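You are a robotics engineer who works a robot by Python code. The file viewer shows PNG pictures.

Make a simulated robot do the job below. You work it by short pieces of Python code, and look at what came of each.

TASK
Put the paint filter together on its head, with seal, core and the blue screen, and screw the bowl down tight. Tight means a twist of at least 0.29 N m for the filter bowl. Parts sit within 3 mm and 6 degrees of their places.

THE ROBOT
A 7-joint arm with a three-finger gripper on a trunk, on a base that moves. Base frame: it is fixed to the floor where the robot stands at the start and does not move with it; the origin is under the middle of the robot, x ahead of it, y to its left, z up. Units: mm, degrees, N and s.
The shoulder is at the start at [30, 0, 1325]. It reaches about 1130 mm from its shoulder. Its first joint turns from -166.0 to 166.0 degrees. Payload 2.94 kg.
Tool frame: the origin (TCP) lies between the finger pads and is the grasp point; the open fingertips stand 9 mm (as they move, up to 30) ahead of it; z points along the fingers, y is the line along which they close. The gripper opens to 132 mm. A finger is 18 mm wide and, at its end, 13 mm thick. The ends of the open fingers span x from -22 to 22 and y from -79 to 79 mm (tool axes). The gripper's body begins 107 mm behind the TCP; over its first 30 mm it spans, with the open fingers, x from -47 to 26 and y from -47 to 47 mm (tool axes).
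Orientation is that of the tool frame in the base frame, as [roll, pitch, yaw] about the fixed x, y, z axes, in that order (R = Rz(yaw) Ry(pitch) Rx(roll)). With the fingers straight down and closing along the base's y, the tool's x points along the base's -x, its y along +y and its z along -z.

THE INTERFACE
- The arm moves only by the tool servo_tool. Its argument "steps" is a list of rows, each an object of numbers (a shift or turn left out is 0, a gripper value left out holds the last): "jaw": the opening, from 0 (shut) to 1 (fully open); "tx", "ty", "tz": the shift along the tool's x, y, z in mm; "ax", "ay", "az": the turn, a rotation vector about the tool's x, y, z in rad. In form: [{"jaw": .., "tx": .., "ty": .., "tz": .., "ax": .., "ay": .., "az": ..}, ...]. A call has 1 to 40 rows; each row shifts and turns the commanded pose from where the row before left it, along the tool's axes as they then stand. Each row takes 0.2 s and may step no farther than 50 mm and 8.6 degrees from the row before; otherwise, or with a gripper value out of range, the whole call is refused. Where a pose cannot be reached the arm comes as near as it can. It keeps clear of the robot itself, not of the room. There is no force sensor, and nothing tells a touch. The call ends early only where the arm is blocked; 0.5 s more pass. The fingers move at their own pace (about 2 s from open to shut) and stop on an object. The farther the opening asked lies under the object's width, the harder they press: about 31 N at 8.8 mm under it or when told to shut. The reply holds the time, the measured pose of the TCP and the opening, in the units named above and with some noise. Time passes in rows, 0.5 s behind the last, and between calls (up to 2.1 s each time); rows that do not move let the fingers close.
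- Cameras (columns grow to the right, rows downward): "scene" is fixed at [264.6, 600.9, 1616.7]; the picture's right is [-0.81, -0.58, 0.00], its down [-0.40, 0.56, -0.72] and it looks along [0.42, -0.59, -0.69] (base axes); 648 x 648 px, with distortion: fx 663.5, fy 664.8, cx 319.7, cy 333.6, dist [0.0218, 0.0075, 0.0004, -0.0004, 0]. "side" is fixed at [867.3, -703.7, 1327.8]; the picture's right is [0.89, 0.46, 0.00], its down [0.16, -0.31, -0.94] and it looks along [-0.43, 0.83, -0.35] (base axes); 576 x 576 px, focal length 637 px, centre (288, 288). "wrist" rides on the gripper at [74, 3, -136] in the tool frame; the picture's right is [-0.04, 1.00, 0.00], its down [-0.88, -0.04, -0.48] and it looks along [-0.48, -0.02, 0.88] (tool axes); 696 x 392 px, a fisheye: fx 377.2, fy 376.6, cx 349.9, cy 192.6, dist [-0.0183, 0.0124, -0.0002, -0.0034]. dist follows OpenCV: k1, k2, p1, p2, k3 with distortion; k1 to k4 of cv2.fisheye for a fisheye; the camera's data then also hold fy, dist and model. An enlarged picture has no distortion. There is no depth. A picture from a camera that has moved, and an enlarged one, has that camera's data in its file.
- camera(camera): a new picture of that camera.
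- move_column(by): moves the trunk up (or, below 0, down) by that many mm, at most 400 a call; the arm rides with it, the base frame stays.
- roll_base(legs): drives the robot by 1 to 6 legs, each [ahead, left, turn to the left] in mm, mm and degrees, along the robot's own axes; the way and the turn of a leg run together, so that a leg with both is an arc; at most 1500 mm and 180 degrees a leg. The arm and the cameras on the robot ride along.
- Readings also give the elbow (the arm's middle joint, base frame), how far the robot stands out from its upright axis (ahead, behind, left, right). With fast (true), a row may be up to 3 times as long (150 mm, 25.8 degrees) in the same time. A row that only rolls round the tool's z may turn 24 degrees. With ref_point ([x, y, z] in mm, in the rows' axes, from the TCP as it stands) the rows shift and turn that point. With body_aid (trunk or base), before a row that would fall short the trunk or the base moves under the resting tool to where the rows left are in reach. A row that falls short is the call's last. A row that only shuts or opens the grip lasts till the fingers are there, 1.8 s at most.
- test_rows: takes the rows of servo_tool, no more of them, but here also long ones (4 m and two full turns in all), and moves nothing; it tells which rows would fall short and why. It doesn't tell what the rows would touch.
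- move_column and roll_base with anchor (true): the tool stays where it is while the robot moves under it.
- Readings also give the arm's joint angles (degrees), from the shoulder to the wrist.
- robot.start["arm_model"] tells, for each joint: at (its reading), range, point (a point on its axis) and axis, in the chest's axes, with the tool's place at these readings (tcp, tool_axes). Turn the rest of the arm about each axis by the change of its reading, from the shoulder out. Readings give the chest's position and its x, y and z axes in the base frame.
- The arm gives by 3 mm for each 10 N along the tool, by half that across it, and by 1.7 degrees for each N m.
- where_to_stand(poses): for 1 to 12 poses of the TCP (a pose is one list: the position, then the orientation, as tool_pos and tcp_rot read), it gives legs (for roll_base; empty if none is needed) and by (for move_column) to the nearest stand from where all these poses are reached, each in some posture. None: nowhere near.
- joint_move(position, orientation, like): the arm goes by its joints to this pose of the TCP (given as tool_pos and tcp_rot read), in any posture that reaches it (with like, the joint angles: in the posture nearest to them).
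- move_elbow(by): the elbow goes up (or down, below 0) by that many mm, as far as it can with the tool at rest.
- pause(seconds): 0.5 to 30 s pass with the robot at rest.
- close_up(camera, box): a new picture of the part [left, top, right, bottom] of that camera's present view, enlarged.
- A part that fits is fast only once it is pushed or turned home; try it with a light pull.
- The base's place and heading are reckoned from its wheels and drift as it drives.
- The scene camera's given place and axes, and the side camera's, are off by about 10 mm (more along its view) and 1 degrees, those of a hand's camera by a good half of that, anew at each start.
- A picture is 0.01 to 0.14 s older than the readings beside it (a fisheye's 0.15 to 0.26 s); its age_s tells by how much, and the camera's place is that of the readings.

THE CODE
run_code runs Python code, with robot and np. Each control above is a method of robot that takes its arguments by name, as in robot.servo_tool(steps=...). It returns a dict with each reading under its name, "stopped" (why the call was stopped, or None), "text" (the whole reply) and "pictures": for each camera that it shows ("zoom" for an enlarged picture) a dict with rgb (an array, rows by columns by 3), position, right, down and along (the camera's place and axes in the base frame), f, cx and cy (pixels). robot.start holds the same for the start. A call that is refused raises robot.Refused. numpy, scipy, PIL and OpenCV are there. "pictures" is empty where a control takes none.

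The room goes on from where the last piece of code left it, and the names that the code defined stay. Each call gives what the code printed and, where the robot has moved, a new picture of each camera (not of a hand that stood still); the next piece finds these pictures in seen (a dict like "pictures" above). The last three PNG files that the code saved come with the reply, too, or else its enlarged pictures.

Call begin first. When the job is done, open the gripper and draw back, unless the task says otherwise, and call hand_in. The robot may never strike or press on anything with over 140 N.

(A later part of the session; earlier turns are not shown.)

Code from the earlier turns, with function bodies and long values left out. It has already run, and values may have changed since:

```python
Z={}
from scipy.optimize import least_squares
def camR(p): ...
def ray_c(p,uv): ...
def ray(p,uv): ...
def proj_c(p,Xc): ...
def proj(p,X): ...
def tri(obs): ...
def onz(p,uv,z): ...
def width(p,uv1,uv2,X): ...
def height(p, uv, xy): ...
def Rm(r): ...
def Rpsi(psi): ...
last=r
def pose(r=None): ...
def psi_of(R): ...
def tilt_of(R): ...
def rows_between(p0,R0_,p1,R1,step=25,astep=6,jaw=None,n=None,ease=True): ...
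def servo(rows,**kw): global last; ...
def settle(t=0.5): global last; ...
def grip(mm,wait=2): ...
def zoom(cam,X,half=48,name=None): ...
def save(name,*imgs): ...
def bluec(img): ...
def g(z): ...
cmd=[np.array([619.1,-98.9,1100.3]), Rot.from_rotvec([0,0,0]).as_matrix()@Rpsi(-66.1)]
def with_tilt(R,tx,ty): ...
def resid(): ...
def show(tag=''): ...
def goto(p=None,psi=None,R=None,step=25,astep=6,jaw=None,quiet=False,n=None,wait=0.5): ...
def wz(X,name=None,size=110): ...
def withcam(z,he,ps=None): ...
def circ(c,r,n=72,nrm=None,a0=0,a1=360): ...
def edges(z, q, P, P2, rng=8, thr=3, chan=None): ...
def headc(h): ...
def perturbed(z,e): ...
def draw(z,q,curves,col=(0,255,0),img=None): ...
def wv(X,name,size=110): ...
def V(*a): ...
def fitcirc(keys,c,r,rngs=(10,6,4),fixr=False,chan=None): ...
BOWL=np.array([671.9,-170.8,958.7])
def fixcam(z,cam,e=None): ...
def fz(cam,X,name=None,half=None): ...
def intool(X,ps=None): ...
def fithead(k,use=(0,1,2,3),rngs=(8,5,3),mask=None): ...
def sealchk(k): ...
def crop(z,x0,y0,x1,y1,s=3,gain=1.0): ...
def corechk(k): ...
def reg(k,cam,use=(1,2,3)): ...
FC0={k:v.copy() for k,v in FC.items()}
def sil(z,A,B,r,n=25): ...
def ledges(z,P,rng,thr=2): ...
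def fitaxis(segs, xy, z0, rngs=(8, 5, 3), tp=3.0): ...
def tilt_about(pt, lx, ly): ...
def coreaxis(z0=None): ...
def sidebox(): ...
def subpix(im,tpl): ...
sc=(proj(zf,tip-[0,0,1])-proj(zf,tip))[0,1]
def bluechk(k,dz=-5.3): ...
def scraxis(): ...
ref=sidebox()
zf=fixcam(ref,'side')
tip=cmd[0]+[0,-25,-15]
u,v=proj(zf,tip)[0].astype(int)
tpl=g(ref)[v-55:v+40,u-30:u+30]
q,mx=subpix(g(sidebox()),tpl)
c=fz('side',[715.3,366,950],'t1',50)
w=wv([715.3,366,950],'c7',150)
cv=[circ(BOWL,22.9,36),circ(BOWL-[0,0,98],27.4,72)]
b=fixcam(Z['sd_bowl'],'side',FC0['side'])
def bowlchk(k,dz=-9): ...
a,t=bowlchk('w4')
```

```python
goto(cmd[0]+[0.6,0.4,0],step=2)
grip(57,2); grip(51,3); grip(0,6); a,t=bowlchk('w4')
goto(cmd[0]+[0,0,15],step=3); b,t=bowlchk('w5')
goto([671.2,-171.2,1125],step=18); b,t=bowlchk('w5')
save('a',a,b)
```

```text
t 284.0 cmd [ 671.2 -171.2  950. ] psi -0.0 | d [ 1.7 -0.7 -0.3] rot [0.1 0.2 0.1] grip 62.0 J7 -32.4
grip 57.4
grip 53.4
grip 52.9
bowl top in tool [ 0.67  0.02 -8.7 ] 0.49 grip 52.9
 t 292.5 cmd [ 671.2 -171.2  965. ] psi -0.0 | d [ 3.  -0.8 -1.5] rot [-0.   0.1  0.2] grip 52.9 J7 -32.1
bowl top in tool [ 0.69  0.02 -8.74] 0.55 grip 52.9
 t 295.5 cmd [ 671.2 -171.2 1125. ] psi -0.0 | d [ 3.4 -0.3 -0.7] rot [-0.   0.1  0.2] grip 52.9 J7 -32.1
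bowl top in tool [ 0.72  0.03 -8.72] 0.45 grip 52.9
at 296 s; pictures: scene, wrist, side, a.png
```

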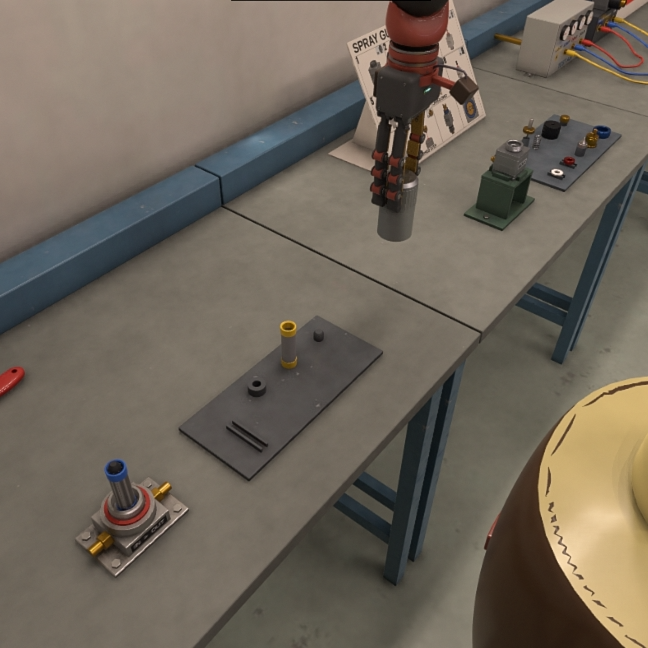

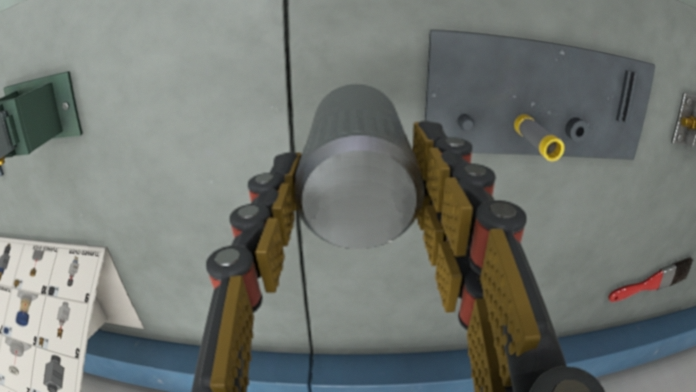

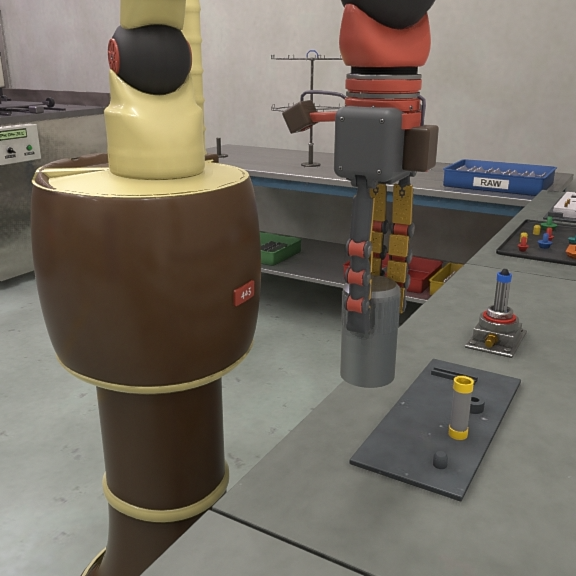

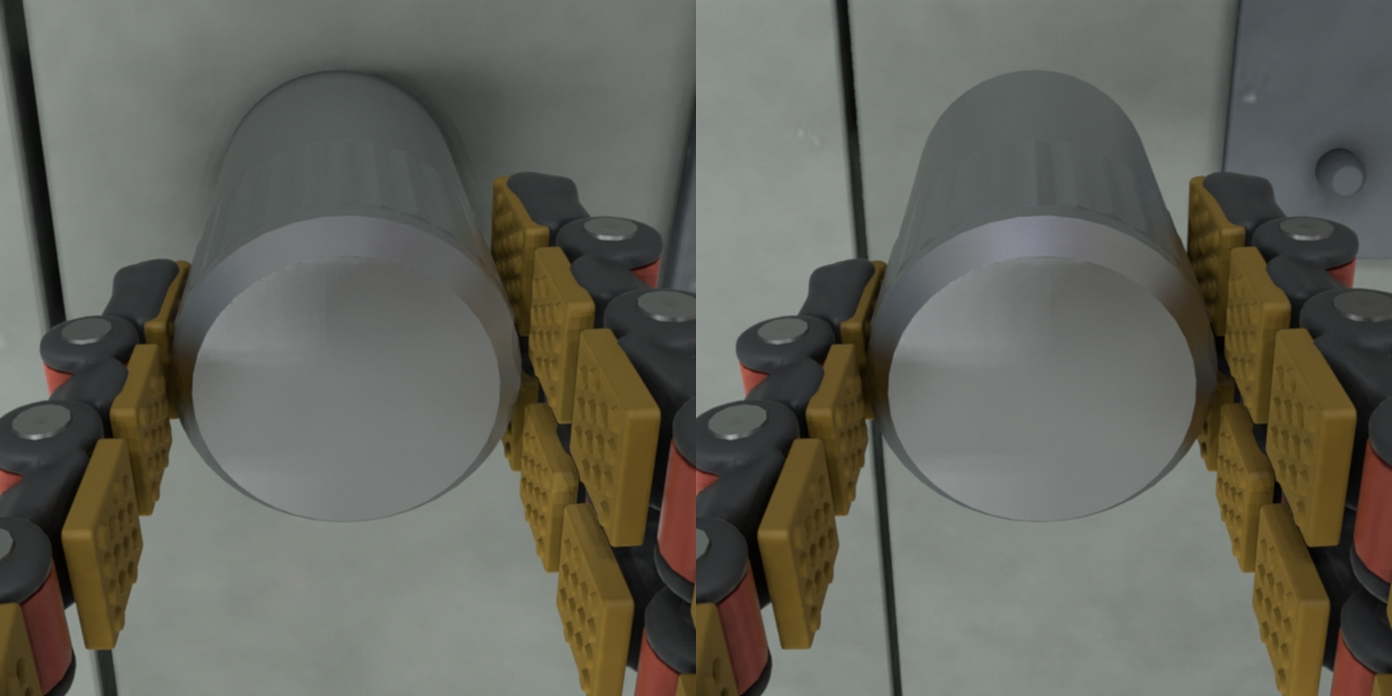

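```python
goto([714.5,365.8,1125],0,step=20)
goto([714.5,365.8,1100],0,step=8)
def bowlaxis(hs=28,hd=50,tp=2.0):
    bot=cmd[0][2]-88.3
    b=fz('scene',[715.3,366,bot+20],'t0'); c=fz('side',[715.3,366,bot+20],'t1')
    return fitaxis([(b,bot+2,bot+hs,27.4),(c,bot+2,bot+hd,27.4)],[715.3,366],bot,rngs=(9,5,3),tp=tp)
M=[]
x,ims=bowlaxis(); M.append((0,x[:4].copy())); save('a',*ims)
for ps in [90,178]:
    goto(None,ps,astep=8); x,ims=bowlaxis(); M.append((ps,x[:4].copy())); save('b' if ps==90 else 'c',*ims)
print(last['joint angles'])
```

```text
t 303.0 cmd [ 714.5  365.8 1125. ] psi -0.0 | d [ 2.5 -2.3  1.5] rot [0.2 0.1 0.2] grip 52.9 J7 20.3
 t 305.1 cmd [ 714.5  365.8 1100. ] psi -0.0 | d [ 3.3 -2.2  1. ] rot [0.2 0.1 0.2] grip 52.9 J7 20.3
axis at z=1011.7: [716.7  363.59] lean(top) deg [ 0.33 -0.38] r [26.96 26.89] res 0.08
 t 308.7 cmd [ 714.5  365.8 1100. ] psi 90.0 | d [ 1.9 -2.   0.4] rot [-0.  -0.2  0. ] grip 52.9 J7 -68.9
axis at z=1011.7: [717.58 363.27] lean(top) deg [ 0.14 -0.12] r [26.98 26.88] res 0.10
 t 312.2 cmd [ 714.5  365.8 1100. ] psi 178.0 | d [ 1.7 -2.2 -0.4] rot [0.31 0.19 0.2 ] grip 52.9 J7 -157.6
axis at z=1011.7: [717.41 363.93] lean(top) deg [ 0.49 -0.23] r [26.97 26.85] res 0.06
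[-20.7, 20.8, 30.1, 86.2, 0.5, 42.6, -157.6]
at 312 s; pictures: scene, wrist, side, a.png, b.png, c.png
```

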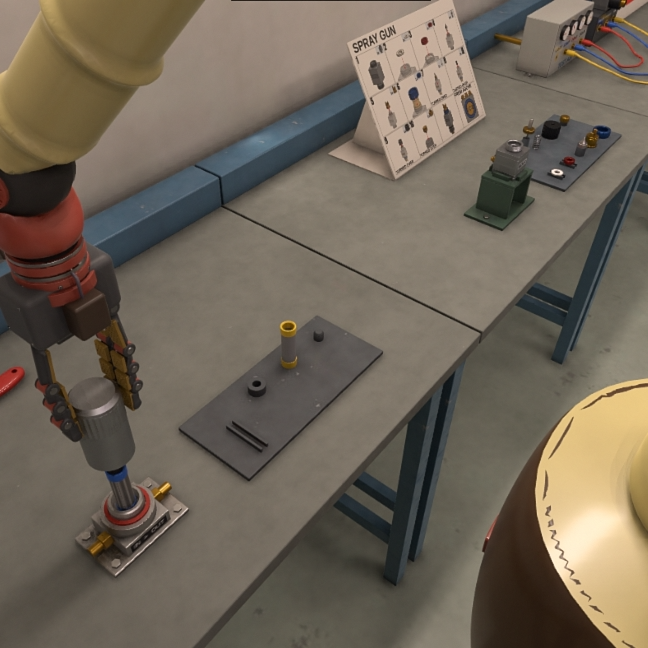

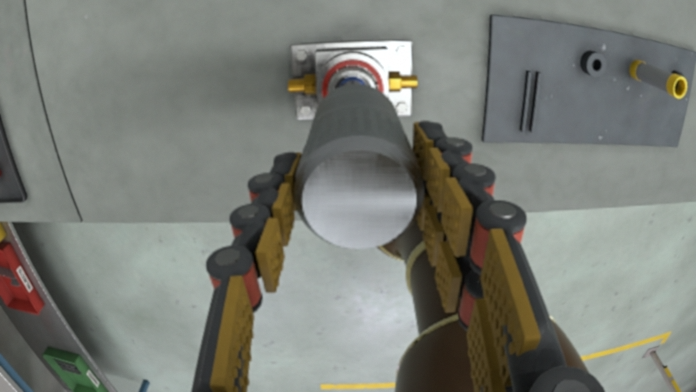

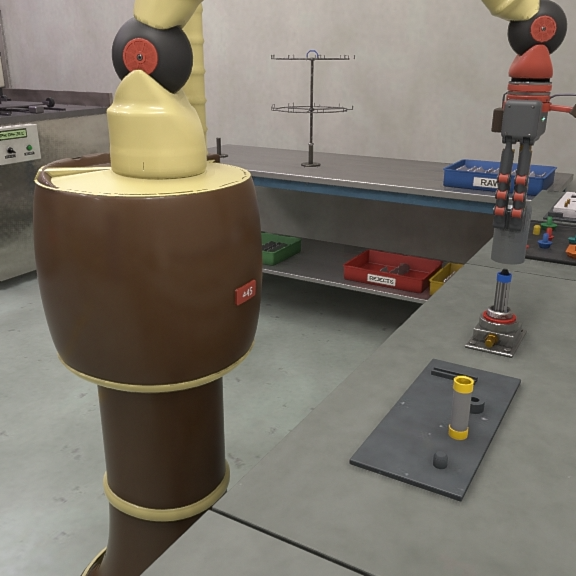

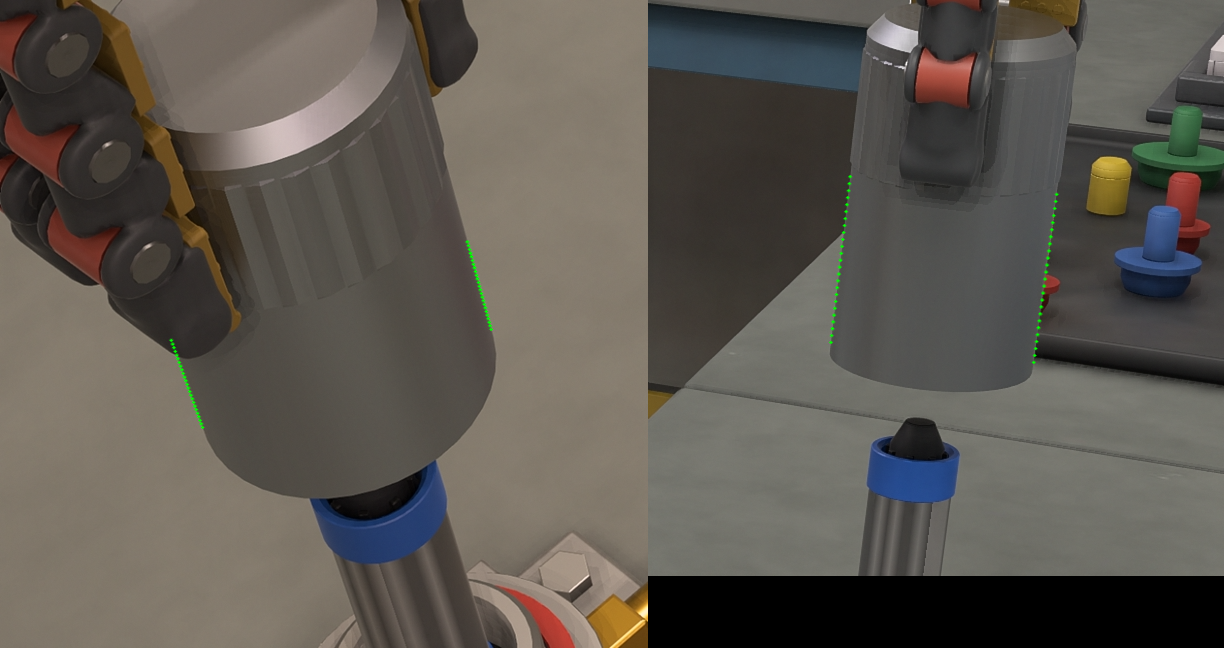

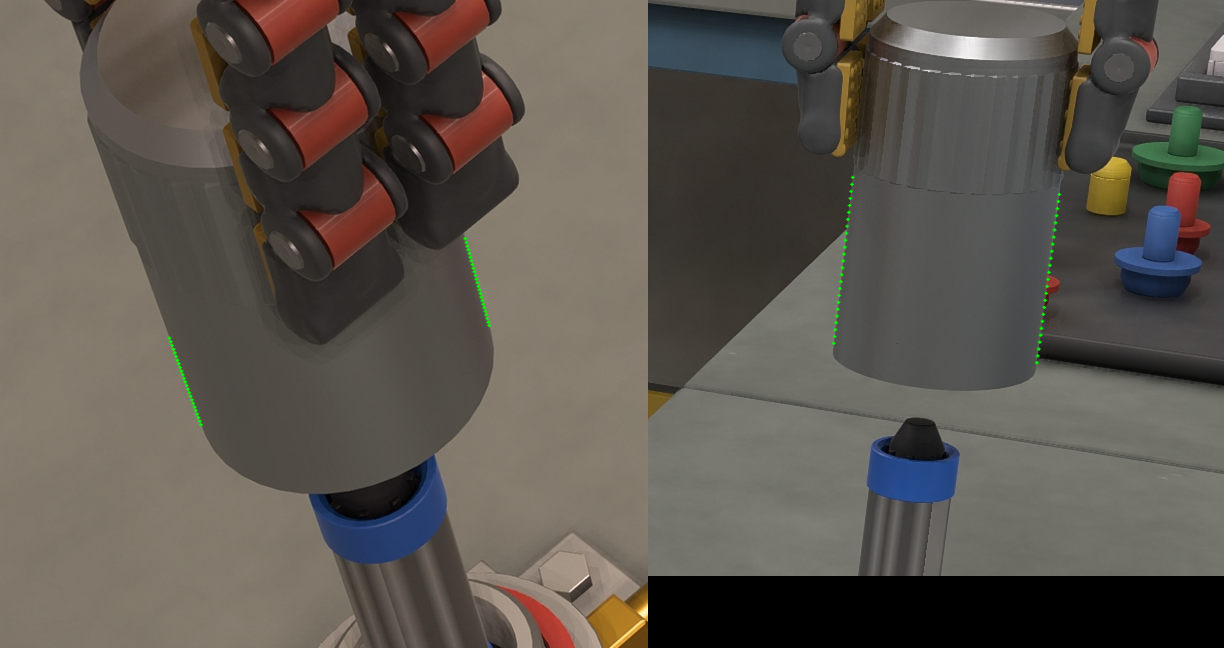

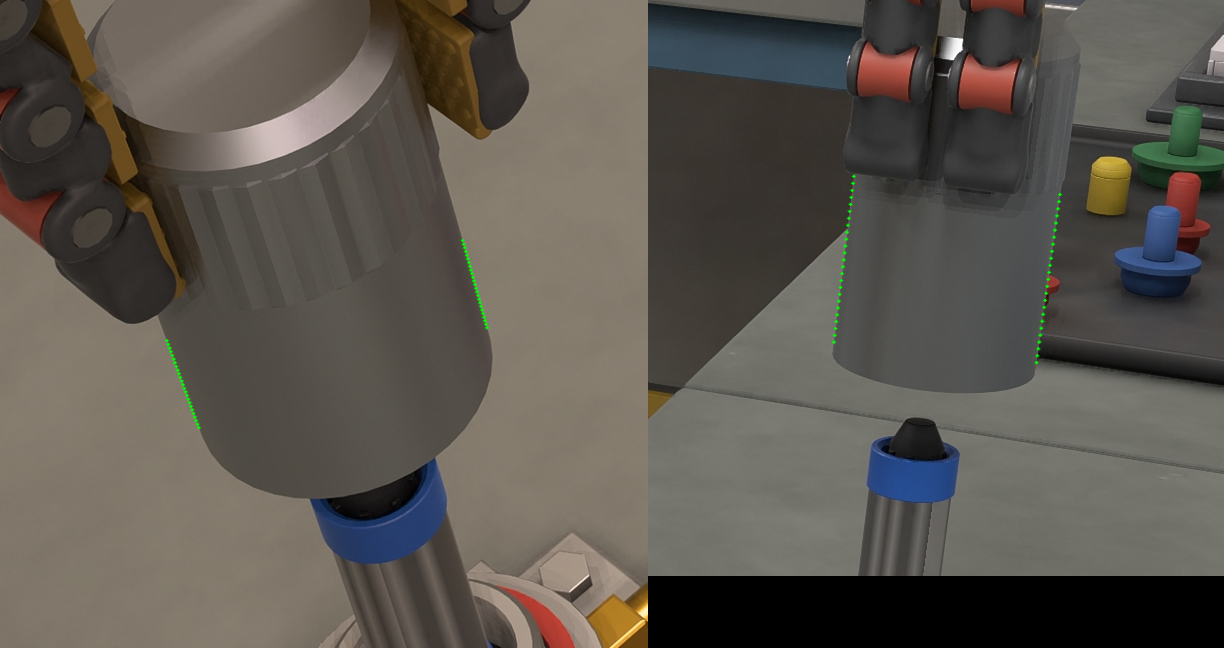

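```python
AX=np.array([715.26,365.97])
def center(x,dz,step=4):
    d=np.clip(AX-x[:2],-3,3); goto(cmd[0]+[d[0],d[1],dz],step=step)
center(x,-10); x,ims=bowlaxis()
center(x,-40,5); x,ims=bowlaxis()
center(x,-32,5); x,ims=bowlaxis()
center(x,-5,2); x,ims=bowlaxis(); bowlchk('w5')
def bowlbottom():
    z=Z['t1']; P=lambda zz: circ([x[0],x[1],zz],26.9,40,a0=-140,a1=-20)
    zz=cmd[0][2]-88.3
    for rng in (14,5,3):
        e,nn,ok=edges(z,z,P(zz),None,rng); ok[[0,-1]]=False
        zz=least_squares(lambda q:((proj(z,P(q[0]))-e)*nn).sum(1)[ok],[zz],loss='cauchy').x[0]
    return zz
print('bottom',bowlbottom())
save('a',*ims)
```

```text
t 314.0 cmd [ 712.35  367.84 1090.  ] psi 178.0 | d [ 2.95 -2.04  0.3 ] rot [0.31 0.19 0.2 ] grip 52.9 J7 -157.3
axis at z=1001.7: [716.06 366.15] lean(top) deg [ 0.67 -0.29] r [26.97 26.87] res 0.04
 t 317.0 cmd [ 711.55  367.66 1050.  ] psi 178.0 | d [ 2.35 -1.26  0.6 ] rot [0.31 0.19 0.2 ] grip 52.9 J7 -157.4
axis at z=961.7: [714.76 365.78] lean(top) deg [ 0.74 -0.3 ] r [26.99 26.83] res 0.02
 t 319.5 cmd [ 712.06  367.85 1018.  ] psi 178.0 | d [ 2.64 -0.75  1.7 ] rot [0.31 0.19 0.2 ] grip 52.9 J7 -157.4
axis at z=929.7: [714.63 366.17] lean(top) deg [ 0.63 -0.22] r [26.99 26.83] res 0.04
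 t 321.2 cmd [ 712.69  367.64 1013.  ] psi 178.0 | d [ 2.31 -2.14 -0.2 ] rot [0.31 0.19 0.2 ] grip 52.9 J7 -157.4
axis at z=924.7: [715.52 366.11] lean(top) deg [ 0.55 -0.2 ] r [27.   26.83] res 0.02
bowl top in tool [ 0.62  0.01 -8.42] 0.17 grip 52.9
bottom 924.4274848918294
at 321 s; pictures: scene, wrist, side, a.png
```

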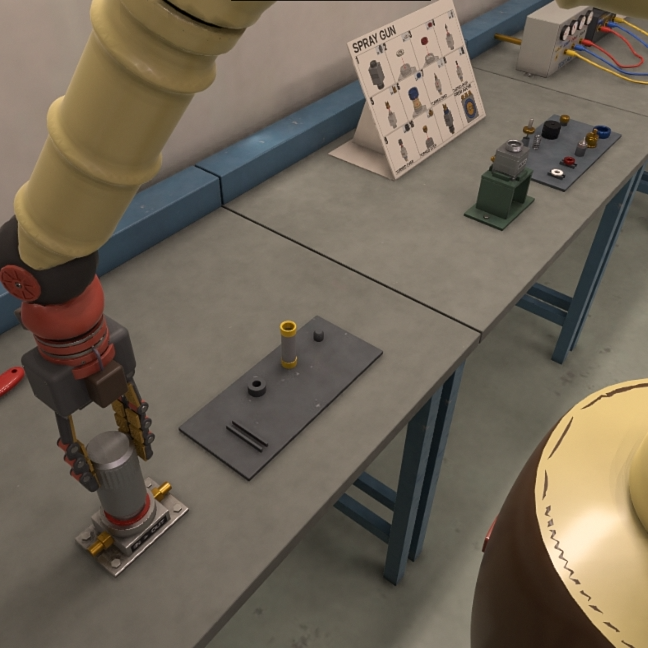

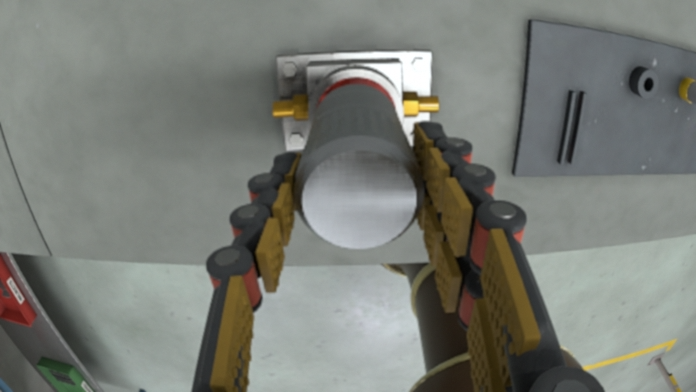

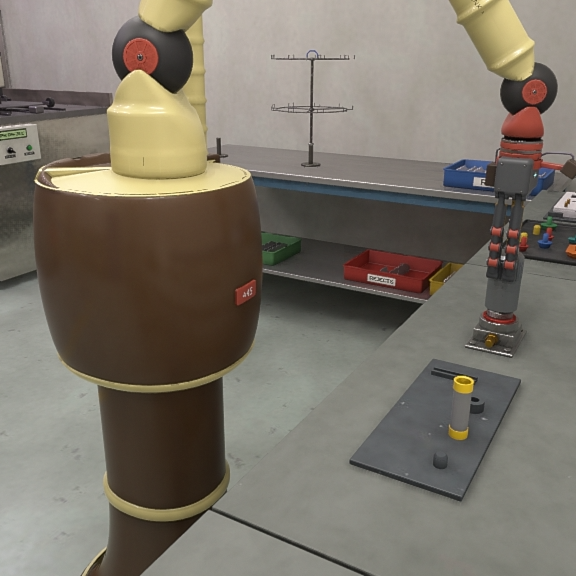

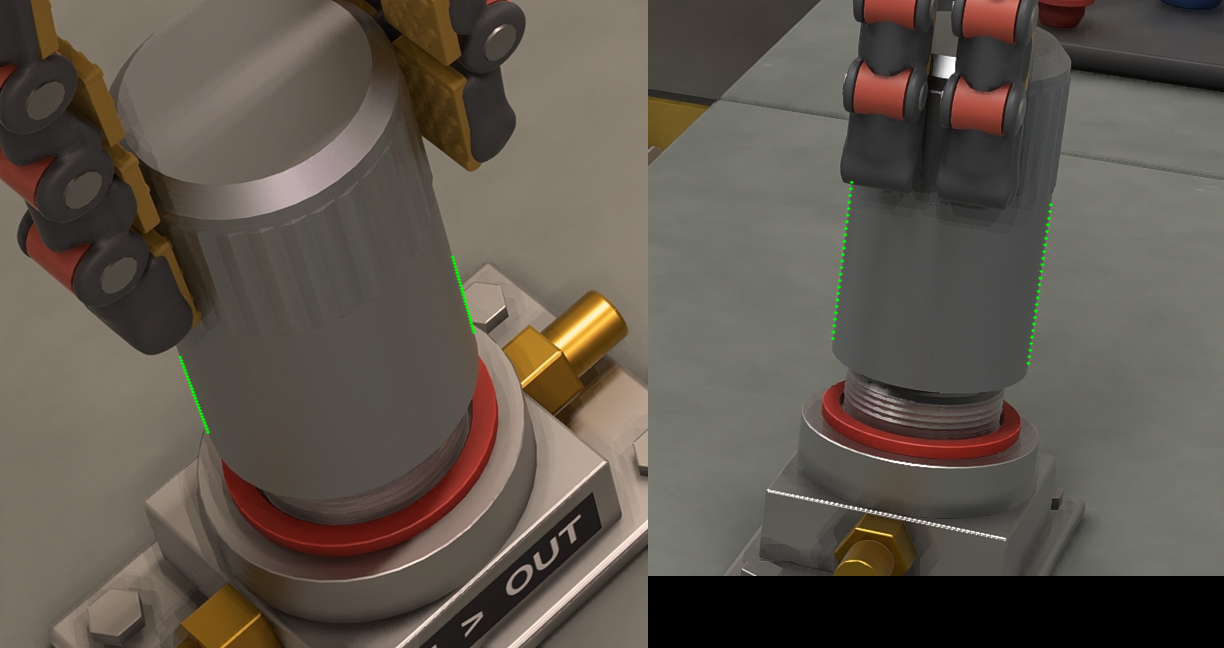

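```python
ZB=[924.4]
def bowlstate(guess=None):
    guess=guess or max(last['tool_pos'][2]-89.0,907)
    b=fz('scene',[715.3,366,935],'t0'); c=fz('side',[715.3,366,940],'t1')
    import io,contextlib
    with contextlib.redirect_stdout(io.StringIO()):
        x,ims=fitaxis([(b,guess+8,guess+28,27.0),(c,guess+5,guess+50,26.85)],AX,guess,rngs=(5,3),tp=1.0)
    P=lambda zz: circ([x[0],x[1],zz],26.9,40,a0=-140,a1=-20)
    zz=guess
    for rng in (6,3,2):
        e,nn,ok=edges(c,c,P(zz),None,rng); ok[[0,-1]]=False
        zz=least_squares(lambda q:((proj(c,P(q[0]))-e)*nn).sum(1)[ok],[zz],loss='cauchy').x[0]
    ims[1]=draw(c,c,[P(zz)],img=ims[1],col=(255,255,0))
    print('    bowl rim z %.2f'%zz,'axis off',x[:2]-AX,'lean',x[2:4],'give %.1f'%(zz+88.55-cmd[0][2]))
    return zz,x,ims
goto(cmd[0]+[-0.2,-0.1,-3],step=1.5); zz,x,ims=bowlstate()
for i in range(8):
    goto(cmd[0]+[0,0,-2],step=1); zz,x,ims=bowlstate()
    if zz+88.55-cmd[0][2]>1.5: break
save('a',*ims)
```

```text
t 323.2 cmd [ 712.49  367.54 1010.  ] psi 178.0 | d [ 3.31 -2.04  0.4 ] rot [0.31 0.19 0.2 ] grip 52.9 J7 -157.5
    bowl rim z 921.26 axis off [ 0.43 -0.09] lean [ 0.52 -0.05] give -0.2
 t 324.4 cmd [ 712.49  367.54 1008.  ] psi 178.0 | d [ 3.21 -1.24  1.7 ] rot [0.31 0.19 0.2 ] grip 52.9 J7 -157.4
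    bowl rim z 919.59 axis off [0.87 0.58] lean [ 0.55 -0.21] give 0.1
 t 325.7 cmd [ 712.49  367.54 1006.  ] psi 178.0 | d [ 1.71 -2.24  1.4 ] rot [ 0.1 -0.   0. ] grip 52.9 J7 -156.8
    bowl rim z 917.32 axis off [-0.15 -0.34] lean [1.05 0.18] give -0.1
 t 326.8 cmd [ 712.49  367.54 1004.  ] psi 178.0 | d [ 3.21 -1.54  0.5 ] rot [0.  0.1 0. ] grip 52.9 J7 -156.8
    bowl rim z 916.01 axis off [ 0.02 -0.01] lean [0.26 0.13] give 0.6
 t 327.9 cmd [ 712.49  367.54 1002.  ] psi 178.0 | d [ 3.21 -1.54  2.5 ] rot [0.  0.1 0.1] grip 52.9 J7 -156.8
    bowl rim z 916.01 axis off [ 0.03 -0.02] lean [0.24 0.15] give 2.6
at 328 s; pictures: scene, wrist, side, a.png
```

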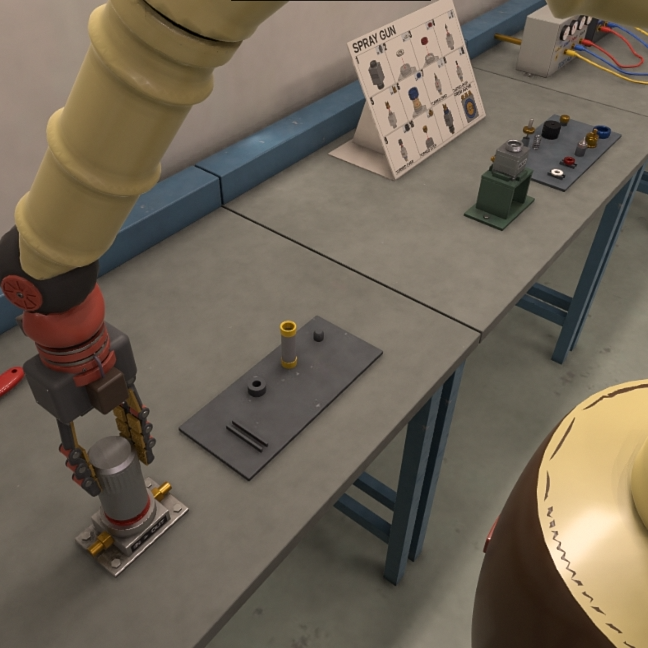

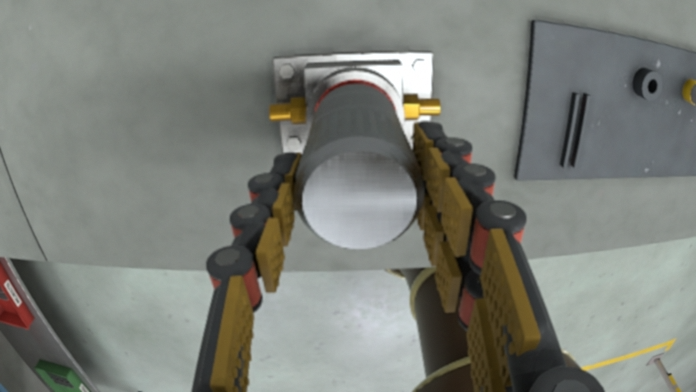

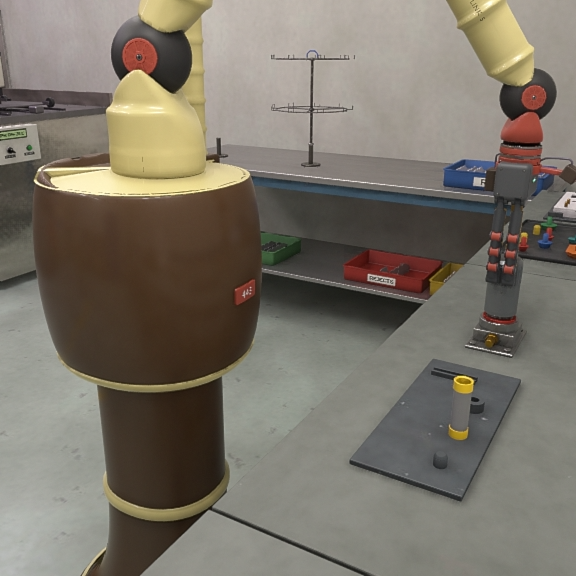

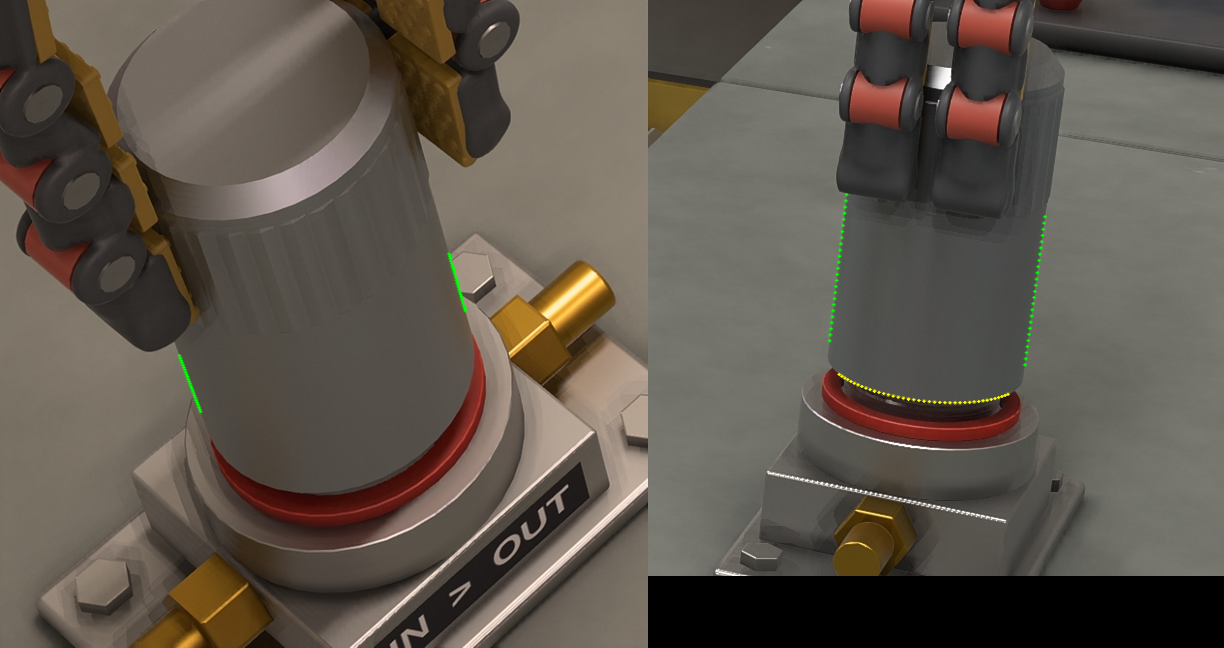

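```python
ECC=np.array([0.45,0.1,0])
PSI=178.0
AXC=(cmd[0]+cmd[1]@ECC)[:2].copy()
TURN=[]
def turn(dpsi,z,rate=7):
    global PSI
    n=int(np.ceil(abs(dpsi)/rate)); rows=[]; p0,Ra=cmd[0].copy(),cmd[1].copy(); z0=p0[2]
    for i in range(1,n+1):
        Rb=Rpsi(PSI+dpsi*i/n); p1=np.r_[AXC,z0+(z-z0)*i/n]-Rb@ECC
        rows+=rows_between(p0,Ra,p1,Rb,n=1); p0,Ra=p1,Rb
    ok=servo(rows); cmd[0]=p0;cmd[1]=Ra; PSI+=dpsi; settle(0.5); show()
    if not ok: raise RuntimeError(last['text'])
zr=916.0
for i in range(4):
    turn(-40,zr+88.55-1.8); zr,x,ims=bowlstate(zr); TURN.append((PSI,zr))
    if resid()[1][2]>0.9: print('lag'); break
a,t=bowlchk('w6')
save('a',*ims);save('b',a)
```

```text
t 330.1 cmd [ 712.67  367.8  1002.75] psi 138.0 | d [ 3.23 -1.6   1.55] rot [0.12 0.43 0.1 ] grip 52.9 J7 -117.4
    bowl rim z 915.77 axis off [0.   0.02] lean [0.27 0.02] give 1.6
 t 332.1 cmd [ 712.97  367.89 1002.52] psi 98.0 | d [ 3.13 -1.59  1.48] rot [0.37 0.25 0.2 ] grip 52.9 J7 -77.4
    bowl rim z 915.59 axis off [ 0.03 -0.01] lean [0.28 0.03] give 1.6
 t 334.1 cmd [ 713.26  367.75 1002.34] psi 58.0 | d [ 2.44 -0.75  2.96] rot [0.19 0.12 0.3 ] grip 52.9 J7 -37.4
    bowl rim z 915.19 axis off [-0.04  0.3 ] lean [0.17 0.79] give 1.4
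 t 336.1 cmd [ 713.4   367.47 1001.94] psi 18.0 | d [ 2.6  -0.57  3.16] rot [0.13 0.25 0.3 ] grip 52.9 J7 2.5
    bowl rim z 915.10 axis off [ 0.04 -0.02] lean [0.27 0.04] give 1.7
bowl top in tool [ 0.72  0.1  -8.89] 0.58 grip 52.9
at 336 s; pictures: scene, wrist, side, a.png, b.png
```

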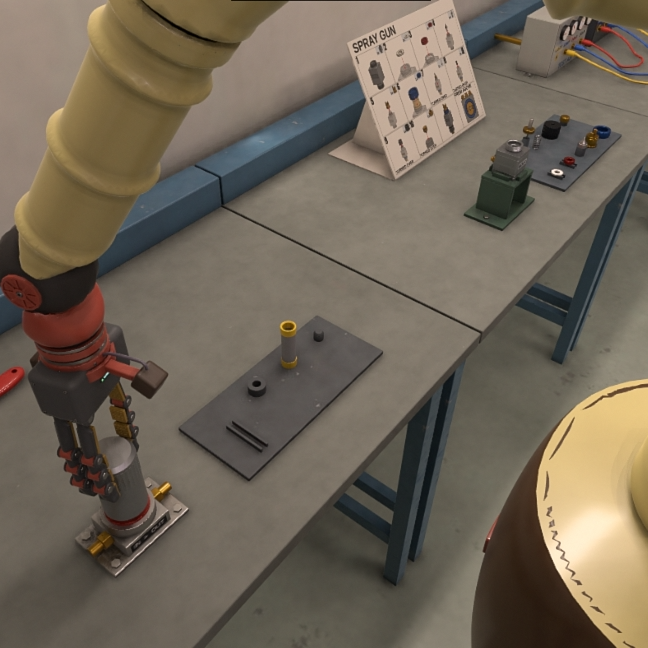

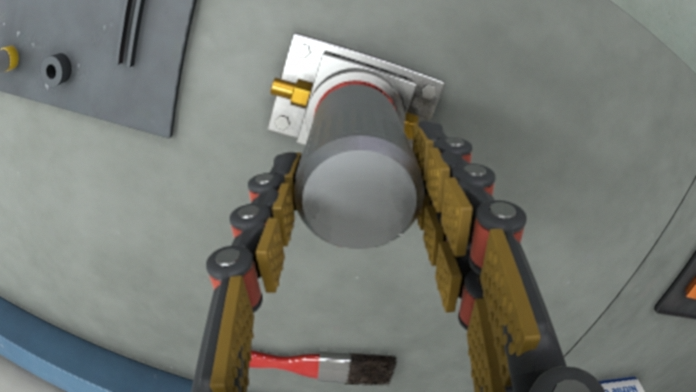

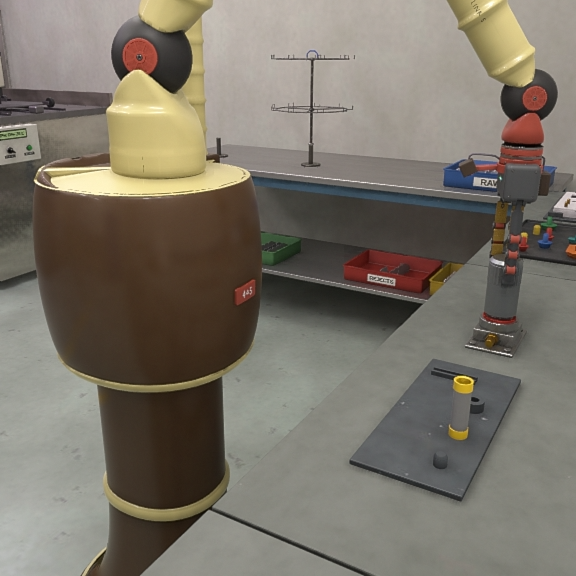

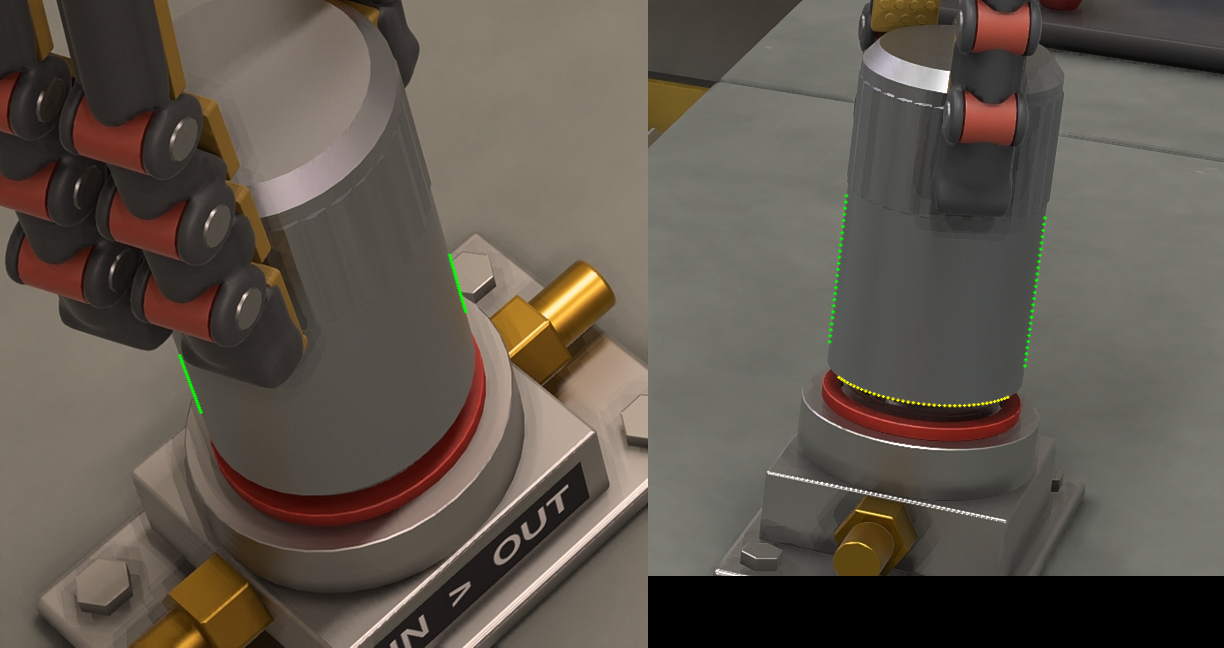

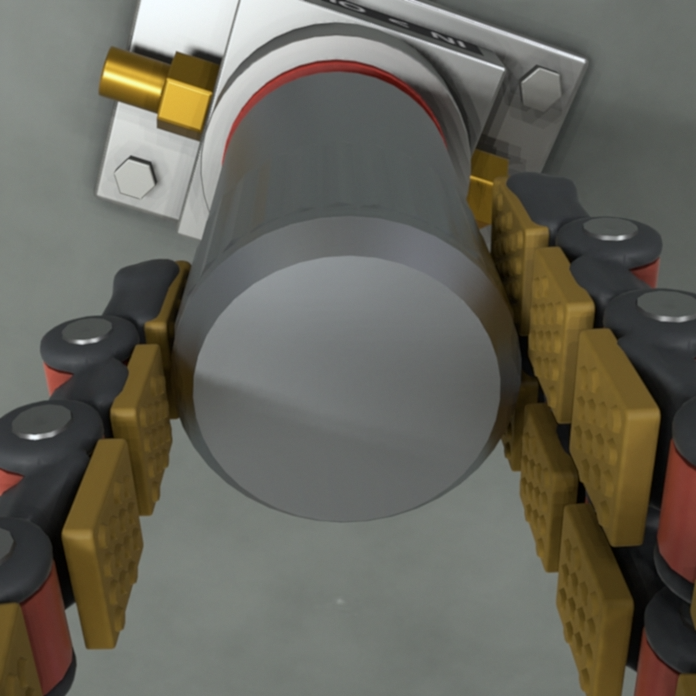

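```python
def stroke(end=-140,seg=53,zstop=908.9):
    global zr,ims
    while PSI>end+0.1:
        d=max(-seg,end-PSI)
        turn(d,zr+d/180+88.55-1.3); zr,x,ims=bowlstate(zr+d/180); TURN.append((PSI,zr))
        if resid()[1][2]>0.75: print('lag'); return False
        if zr<zstop: print('near seal'); return False
    return True
def regrip(to=178):
    goto([cmd[0][0],cmd[0][1],zr+88.55],step=2,quiet=True)
    grip(74,2)
    turn(to-PSI,zr+88.55,rate=8.4)
    z,t=bowlchk('w6')
    grip(58,1); grip(0,5); z,t=bowlchk('w6'); show()
if stroke():
    regrip(); zr,x,ims=bowlstate(zr); stroke()
save('a',*ims)
```

```text
t 338.5 cmd [ 713.25  367.09 1002.06] psi -35.0 | d [ 2.75 -0.39  2.74] rot [0.09 0.3  0.2 ] grip 52.9 J7 55.6
    bowl rim z 914.83 axis off [ 0.   -0.03] lean [0.3  0.08] give 1.3
 t 340.9 cmd [ 712.85  366.97 1001.78] psi -88.0 | d [ 2.75 -0.57  2.72] rot [0.09 0.2  0.4 ] grip 52.9 J7 108.5
    bowl rim z 914.52 axis off [-0.02  0.02] lean [ 0.34 -0.04] give 1.3
 t 343.3 cmd [ 712.53  367.21 1001.48] psi -140.0 | d [ 1.67 -1.11  2.42] rot [ 0.15  0.13 -0.  ] grip 52.9 J7 160.8
    bowl rim z 914.20 axis off [-0.05  0.08] lean [ 0.34 -0.02] give 1.3
grip 74.3
 t 354.6 cmd [ 712.49  367.54 1002.75] psi 178.0 | d [ 2.41 -1.14  2.85] rot [-0.1 -0.1  0.2] grip 74.3 J7 -156.8
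bowl top in tool [-0.32  0.2  -7.06] 0.13 grip 74.3
grip 57.1
grip 53.0
bowl top in tool [-0.49  0.24 -7.01] 0.18 grip 53.0
 t 358.5 cmd [ 712.49  367.54 1002.75] psi 178.0 | d [ 2.51 -0.94  2.75] rot [ 0.1 -0.   0.3] grip 53.0 J7 -157.1
    bowl rim z 914.21 axis off [-0.03  0.07] lean [0.28 0.01] give 0.0
 t 361.0 cmd [ 712.76  367.85 1001.16] psi 125.0 | d [ 2.24 -1.55  4.04] rot [ 0.06 -0.08  0.1 ] grip 53.0 J7 -103.8
    bowl rim z 913.91 axis off [-0.03  0.09] lean [ 0.28 -0.14] give 1.3
 t 363.4 cmd [ 713.17  367.82 1000.87] psi 72.0 | d [ 1.33 -1.72  3.13] rot [-0.22  0.28 -0.  ] grip 53.0 J7 -50.3
    bowl rim z 913.63 axis off [-0.01  0.03] lean [ 0.27 -0.02] give 1.3
 t 365.8 cmd [ 713.4   367.48 1000.59] psi 19.0 | d [ 0.8  -1.48  3.11] rot [0.03 0.22 0.1 ] grip 53.0 J7 1.8
    bowl rim z 913.35 axis off [ 0.03 -0.01] lean [0.24 0.06] give 1.3
 t 368.2 cmd [ 713.25  367.09 1000.3 ] psi -34.0 | d [ 1.55 -0.99  2.6 ] rot [ 0.28  0.41 -0.  ] grip 53.0 J7 54.2
    bowl rim z 913.06 axis off [ 0.02 -0.01] lean [0.28 0.02] give 1.3
 t 370.6 cmd [ 712.86  366.97 1000.02] psi -87.0 | d [ 1.94 -0.67  2.48] rot [0.5  0.03 0.1 ] grip 53.0 J7 107.0
    bowl rim z 912.77 axis off [ 0.02 -0.03] lean [0.27 0.02] give 1.3
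 t 373.0 cmd [712.53 367.21 999.72] psi -140.0 | d [ 3.17 -0.31  2.68] rot [ 0.28 -0.02 -0.1 ] grip 53.0 J7 160.9
    bowl rim z 912.49 axis off [-0.01 -0.02] lean [ 0.29 -0.02] give 1.3
at 373 s; pictures: scene, wrist, side, a.png
```

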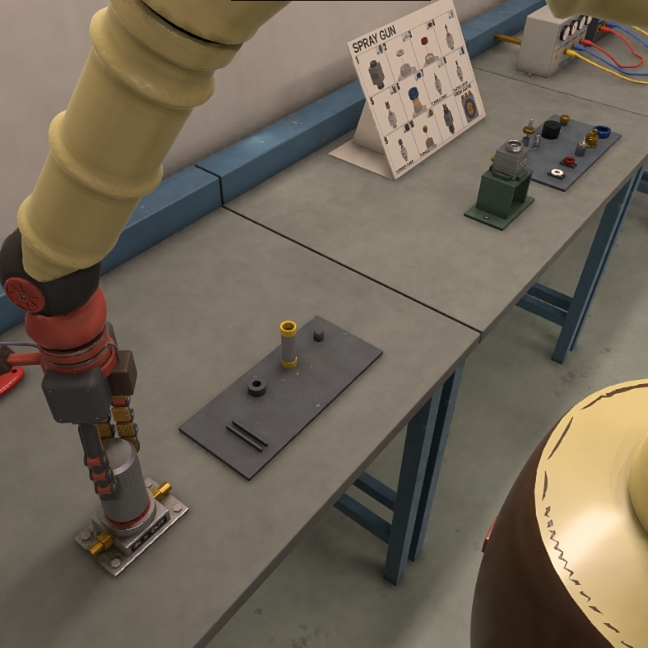

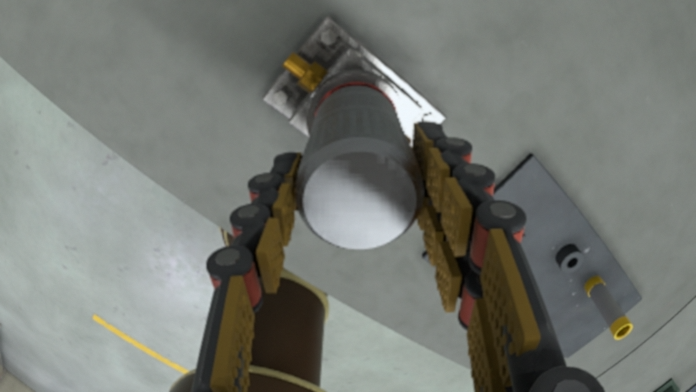

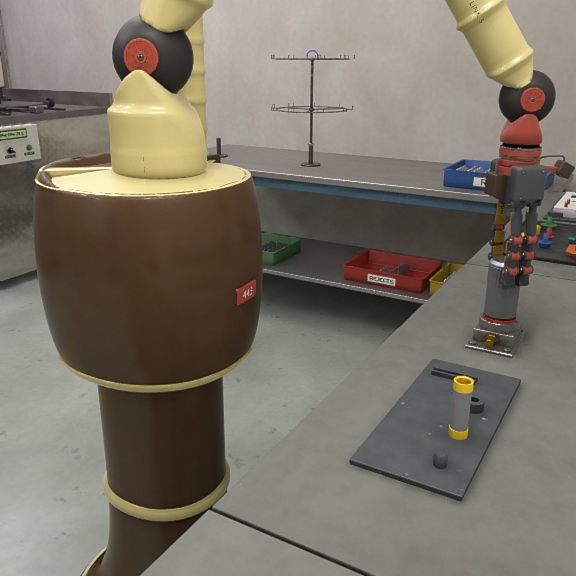

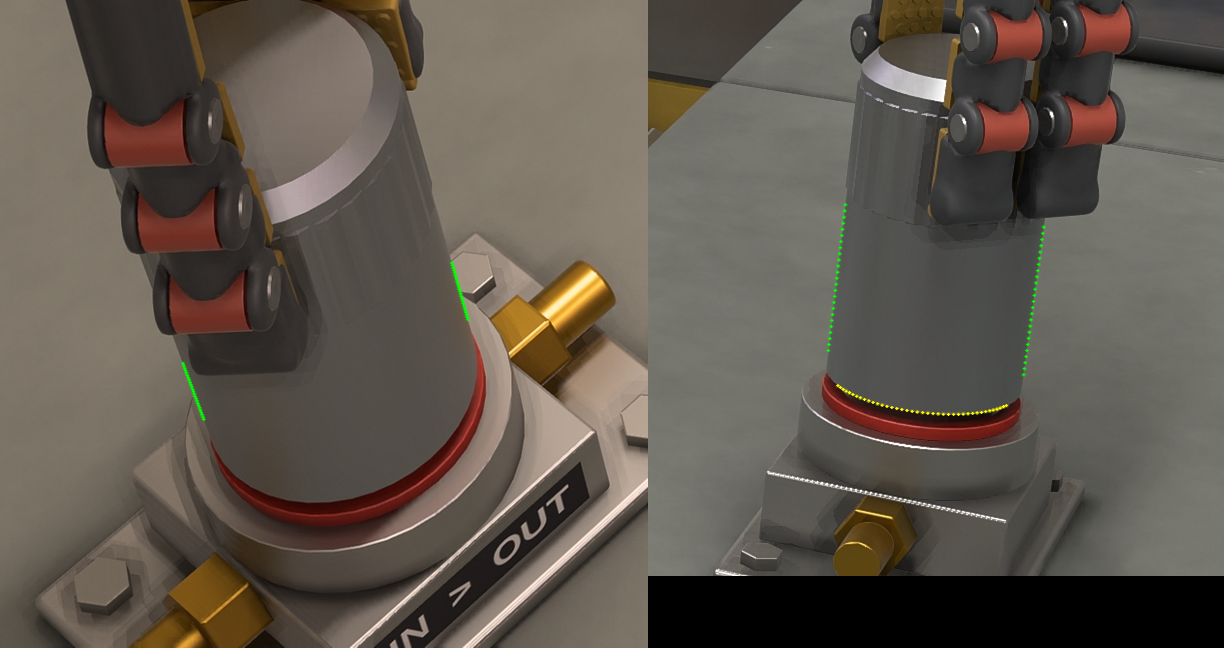

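```python
def regrip(to=178):
    global ECC,AXC
    goto([cmd[0][0],cmd[0][1],zr+88.55],step=2,quiet=True)
    grip(74,2)
    turn(to-PSI,zr+88.0,rate=8.4)
    z,t=bowlchk('w6')
    d=cmd[1]@np.array([t[0],t[1]-0.15,0]); d=np.clip(d,-1.5,1.5)
    goto(cmd[0]+d,step=2,quiet=True)
    grip(58,1); grip(0,5); z,t=bowlchk('w6'); show()
    ECC=np.array([t[0],t[1],0]); AXC=(cmd[0]+cmd[1]@ECC)[:2].copy()
def stroke(end=-140,seg=53,zstop=908.9):
    global zr,ims
    while PSI>end+0.1:
        d=max(-seg,end-PSI)
        turn(d,zr+d/180+88.0-0.5); zr,x,ims=bowlstate(zr+d/180); TURN.append((PSI,zr))
        if resid()[1][2]>0.65: print('lag'); return False
        if zr<zstop: print('near seal'); return False
    return True
regrip(); zr,x,ims=bowlstate(zr)
if stroke():
    regrip(); zr,x,ims=bowlstate(zr); stroke(seg=40,zstop=909.1)
save('a',*ims)
```

```text
grip 74.5
 t 384.2 cmd [ 712.49  367.54 1000.49] psi 178.0 | d [ 2.21 -1.34  2.61] rot [-0.1 -0.1  0.2] grip 74.5 J7 -156.6
bowl top in tool [ 0.22 -0.21 -6.49] 0.1 grip 74.5
grip 58.4
grip 53.2
bowl top in tool [ 0.07  0.24 -5.93] 0.22 grip 53.2
 t 388.9 cmd [ 712.72  367.89 1000.49] psi 178.0 | d [ 2.58 -0.89  4.41] rot [ 0.3   0.09 -0.  ] grip 53.2 J7 -157.4
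    bowl rim z 912.49 axis off [-0.01 -0.02] lean [0.31 0.01] give 0.5
 t 391.4 cmd [712.94 367.84 999.69] psi 125.0 | d [ 2.76 -0.84  4.91] rot [0.22 0.03 0.5 ] grip 53.2 J7 -104.8
    bowl rim z 912.16 axis off [-0.05  0.05] lean [ 0.33 -0.13] give 1.0
 t 393.8 cmd [713.04 367.64 999.36] psi 72.0 | d [ 3.46 -0.64  4.64] rot [ 0.16 -0.16  0.3 ] grip 53.2 J7 -51.2
    bowl rim z 911.87 axis off [-0.04  0.06] lean [ 0.32 -0.09] give 1.1
 t 396.2 cmd [712.93 367.44 999.08] psi 19.0 | d [ 3.57 -0.74  4.62] rot [-0.13  0.06  0.3 ] grip 53.2 J7 2.1
    bowl rim z 911.58 axis off [-0.02  0.05] lean [0.23 0.05] give 1.0
 t 398.7 cmd [712.71 367.4  998.78] psi -34.0 | d [ 3.09 -1.9   4.12] rot [0.03 0.22 0.1 ] grip 53.2 J7 55.0
    bowl rim z 911.27 axis off [-0.06  0.07] lean [0.28 0.02] give 1.0
 t 401.1 cmd [712.55 367.56 998.48] psi -87.0 | d [ 2.95 -1.96  4.12] rot [-0.01  0.1   0.1 ] grip 53.2 J7 108.1
    bowl rim z 910.98 axis off [-0.03  0.06] lean [ 0.28 -0.08] give 1.0
 t 403.5 cmd [712.57 367.78 998.18] psi -140.0 | d [ 2.63 -1.28  3.62] rot [-0.05  0.22  0.4 ] grip 53.2 J7 160.8
    bowl rim z 910.70 axis off [0. 0.] lean [0.28 0.04] give 1.1
grip 74.5
 t 414.7 cmd [712.72 367.89 998.7 ] psi 178.0 | d [ 2.08 -0.99  5.9 ] rot [ 0.1 -0.   0.5] grip 74.5 J7 -157.4
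bowl top in tool [-0.6   0.22 -3.84] 0.26 grip 74.5
grip 58.6
grip 53.5
bowl top in tool [ 0.22  0.34 -3.87] 0.25 grip 53.5
 t 420.0 cmd [712.12 367.84 998.7 ] psi 178.0 | d [ 2.78 -1.64  6.2 ] rot [ 0.2  -0.11  0.4 ] grip 53.5 J7 -157.5
    bowl rim z 910.71 axis off [-0.01  0.  ] lean [0.27 0.04] give 0.6
 t 422.2 cmd [712.4  367.89 997.99] psi 138.0 | d [ 2.8  -1.49  6.71] rot [ 0.07 -0.07  0.6 ] grip 53.5 J7 -117.6
    bowl rim z 910.44 axis off [-0.05  0.06] lean [ 0.28 -0.01] give 1.0
 t 424.2 cmd [712.64 367.75 997.71] psi 98.0 | d [ 2.96 -1.45  6.79] rot [ 0.21 -0.07  0.2 ] grip 53.5 J7 -77.2
    bowl rim z 910.26 axis off [-0.01  0.02] lean [ 0.31 -0.07] give 1.1
 t 426.2 cmd [712.74 367.49 997.53] psi 58.0 | d [ 3.66 -1.59  6.17] rot [ 0.03 -0.14  0.3 ] grip 53.5 J7 -37.1
    bowl rim z 910.02 axis off [-0.05  0.04] lean [0.26 0.2 ] give 1.0
 t 428.2 cmd [712.65 367.23 997.3 ] psi 18.0 | d [ 3.75 -1.63  6.1 ] rot [-0.  -0.   0.3] grip 52.9 J7 3.2
    bowl rim z 908.36 axis off [0. 0.] lean [ 0.28 -0.04] give -0.4
near seal
at 428 s; pictures: scene, wrist, side, a.png
```

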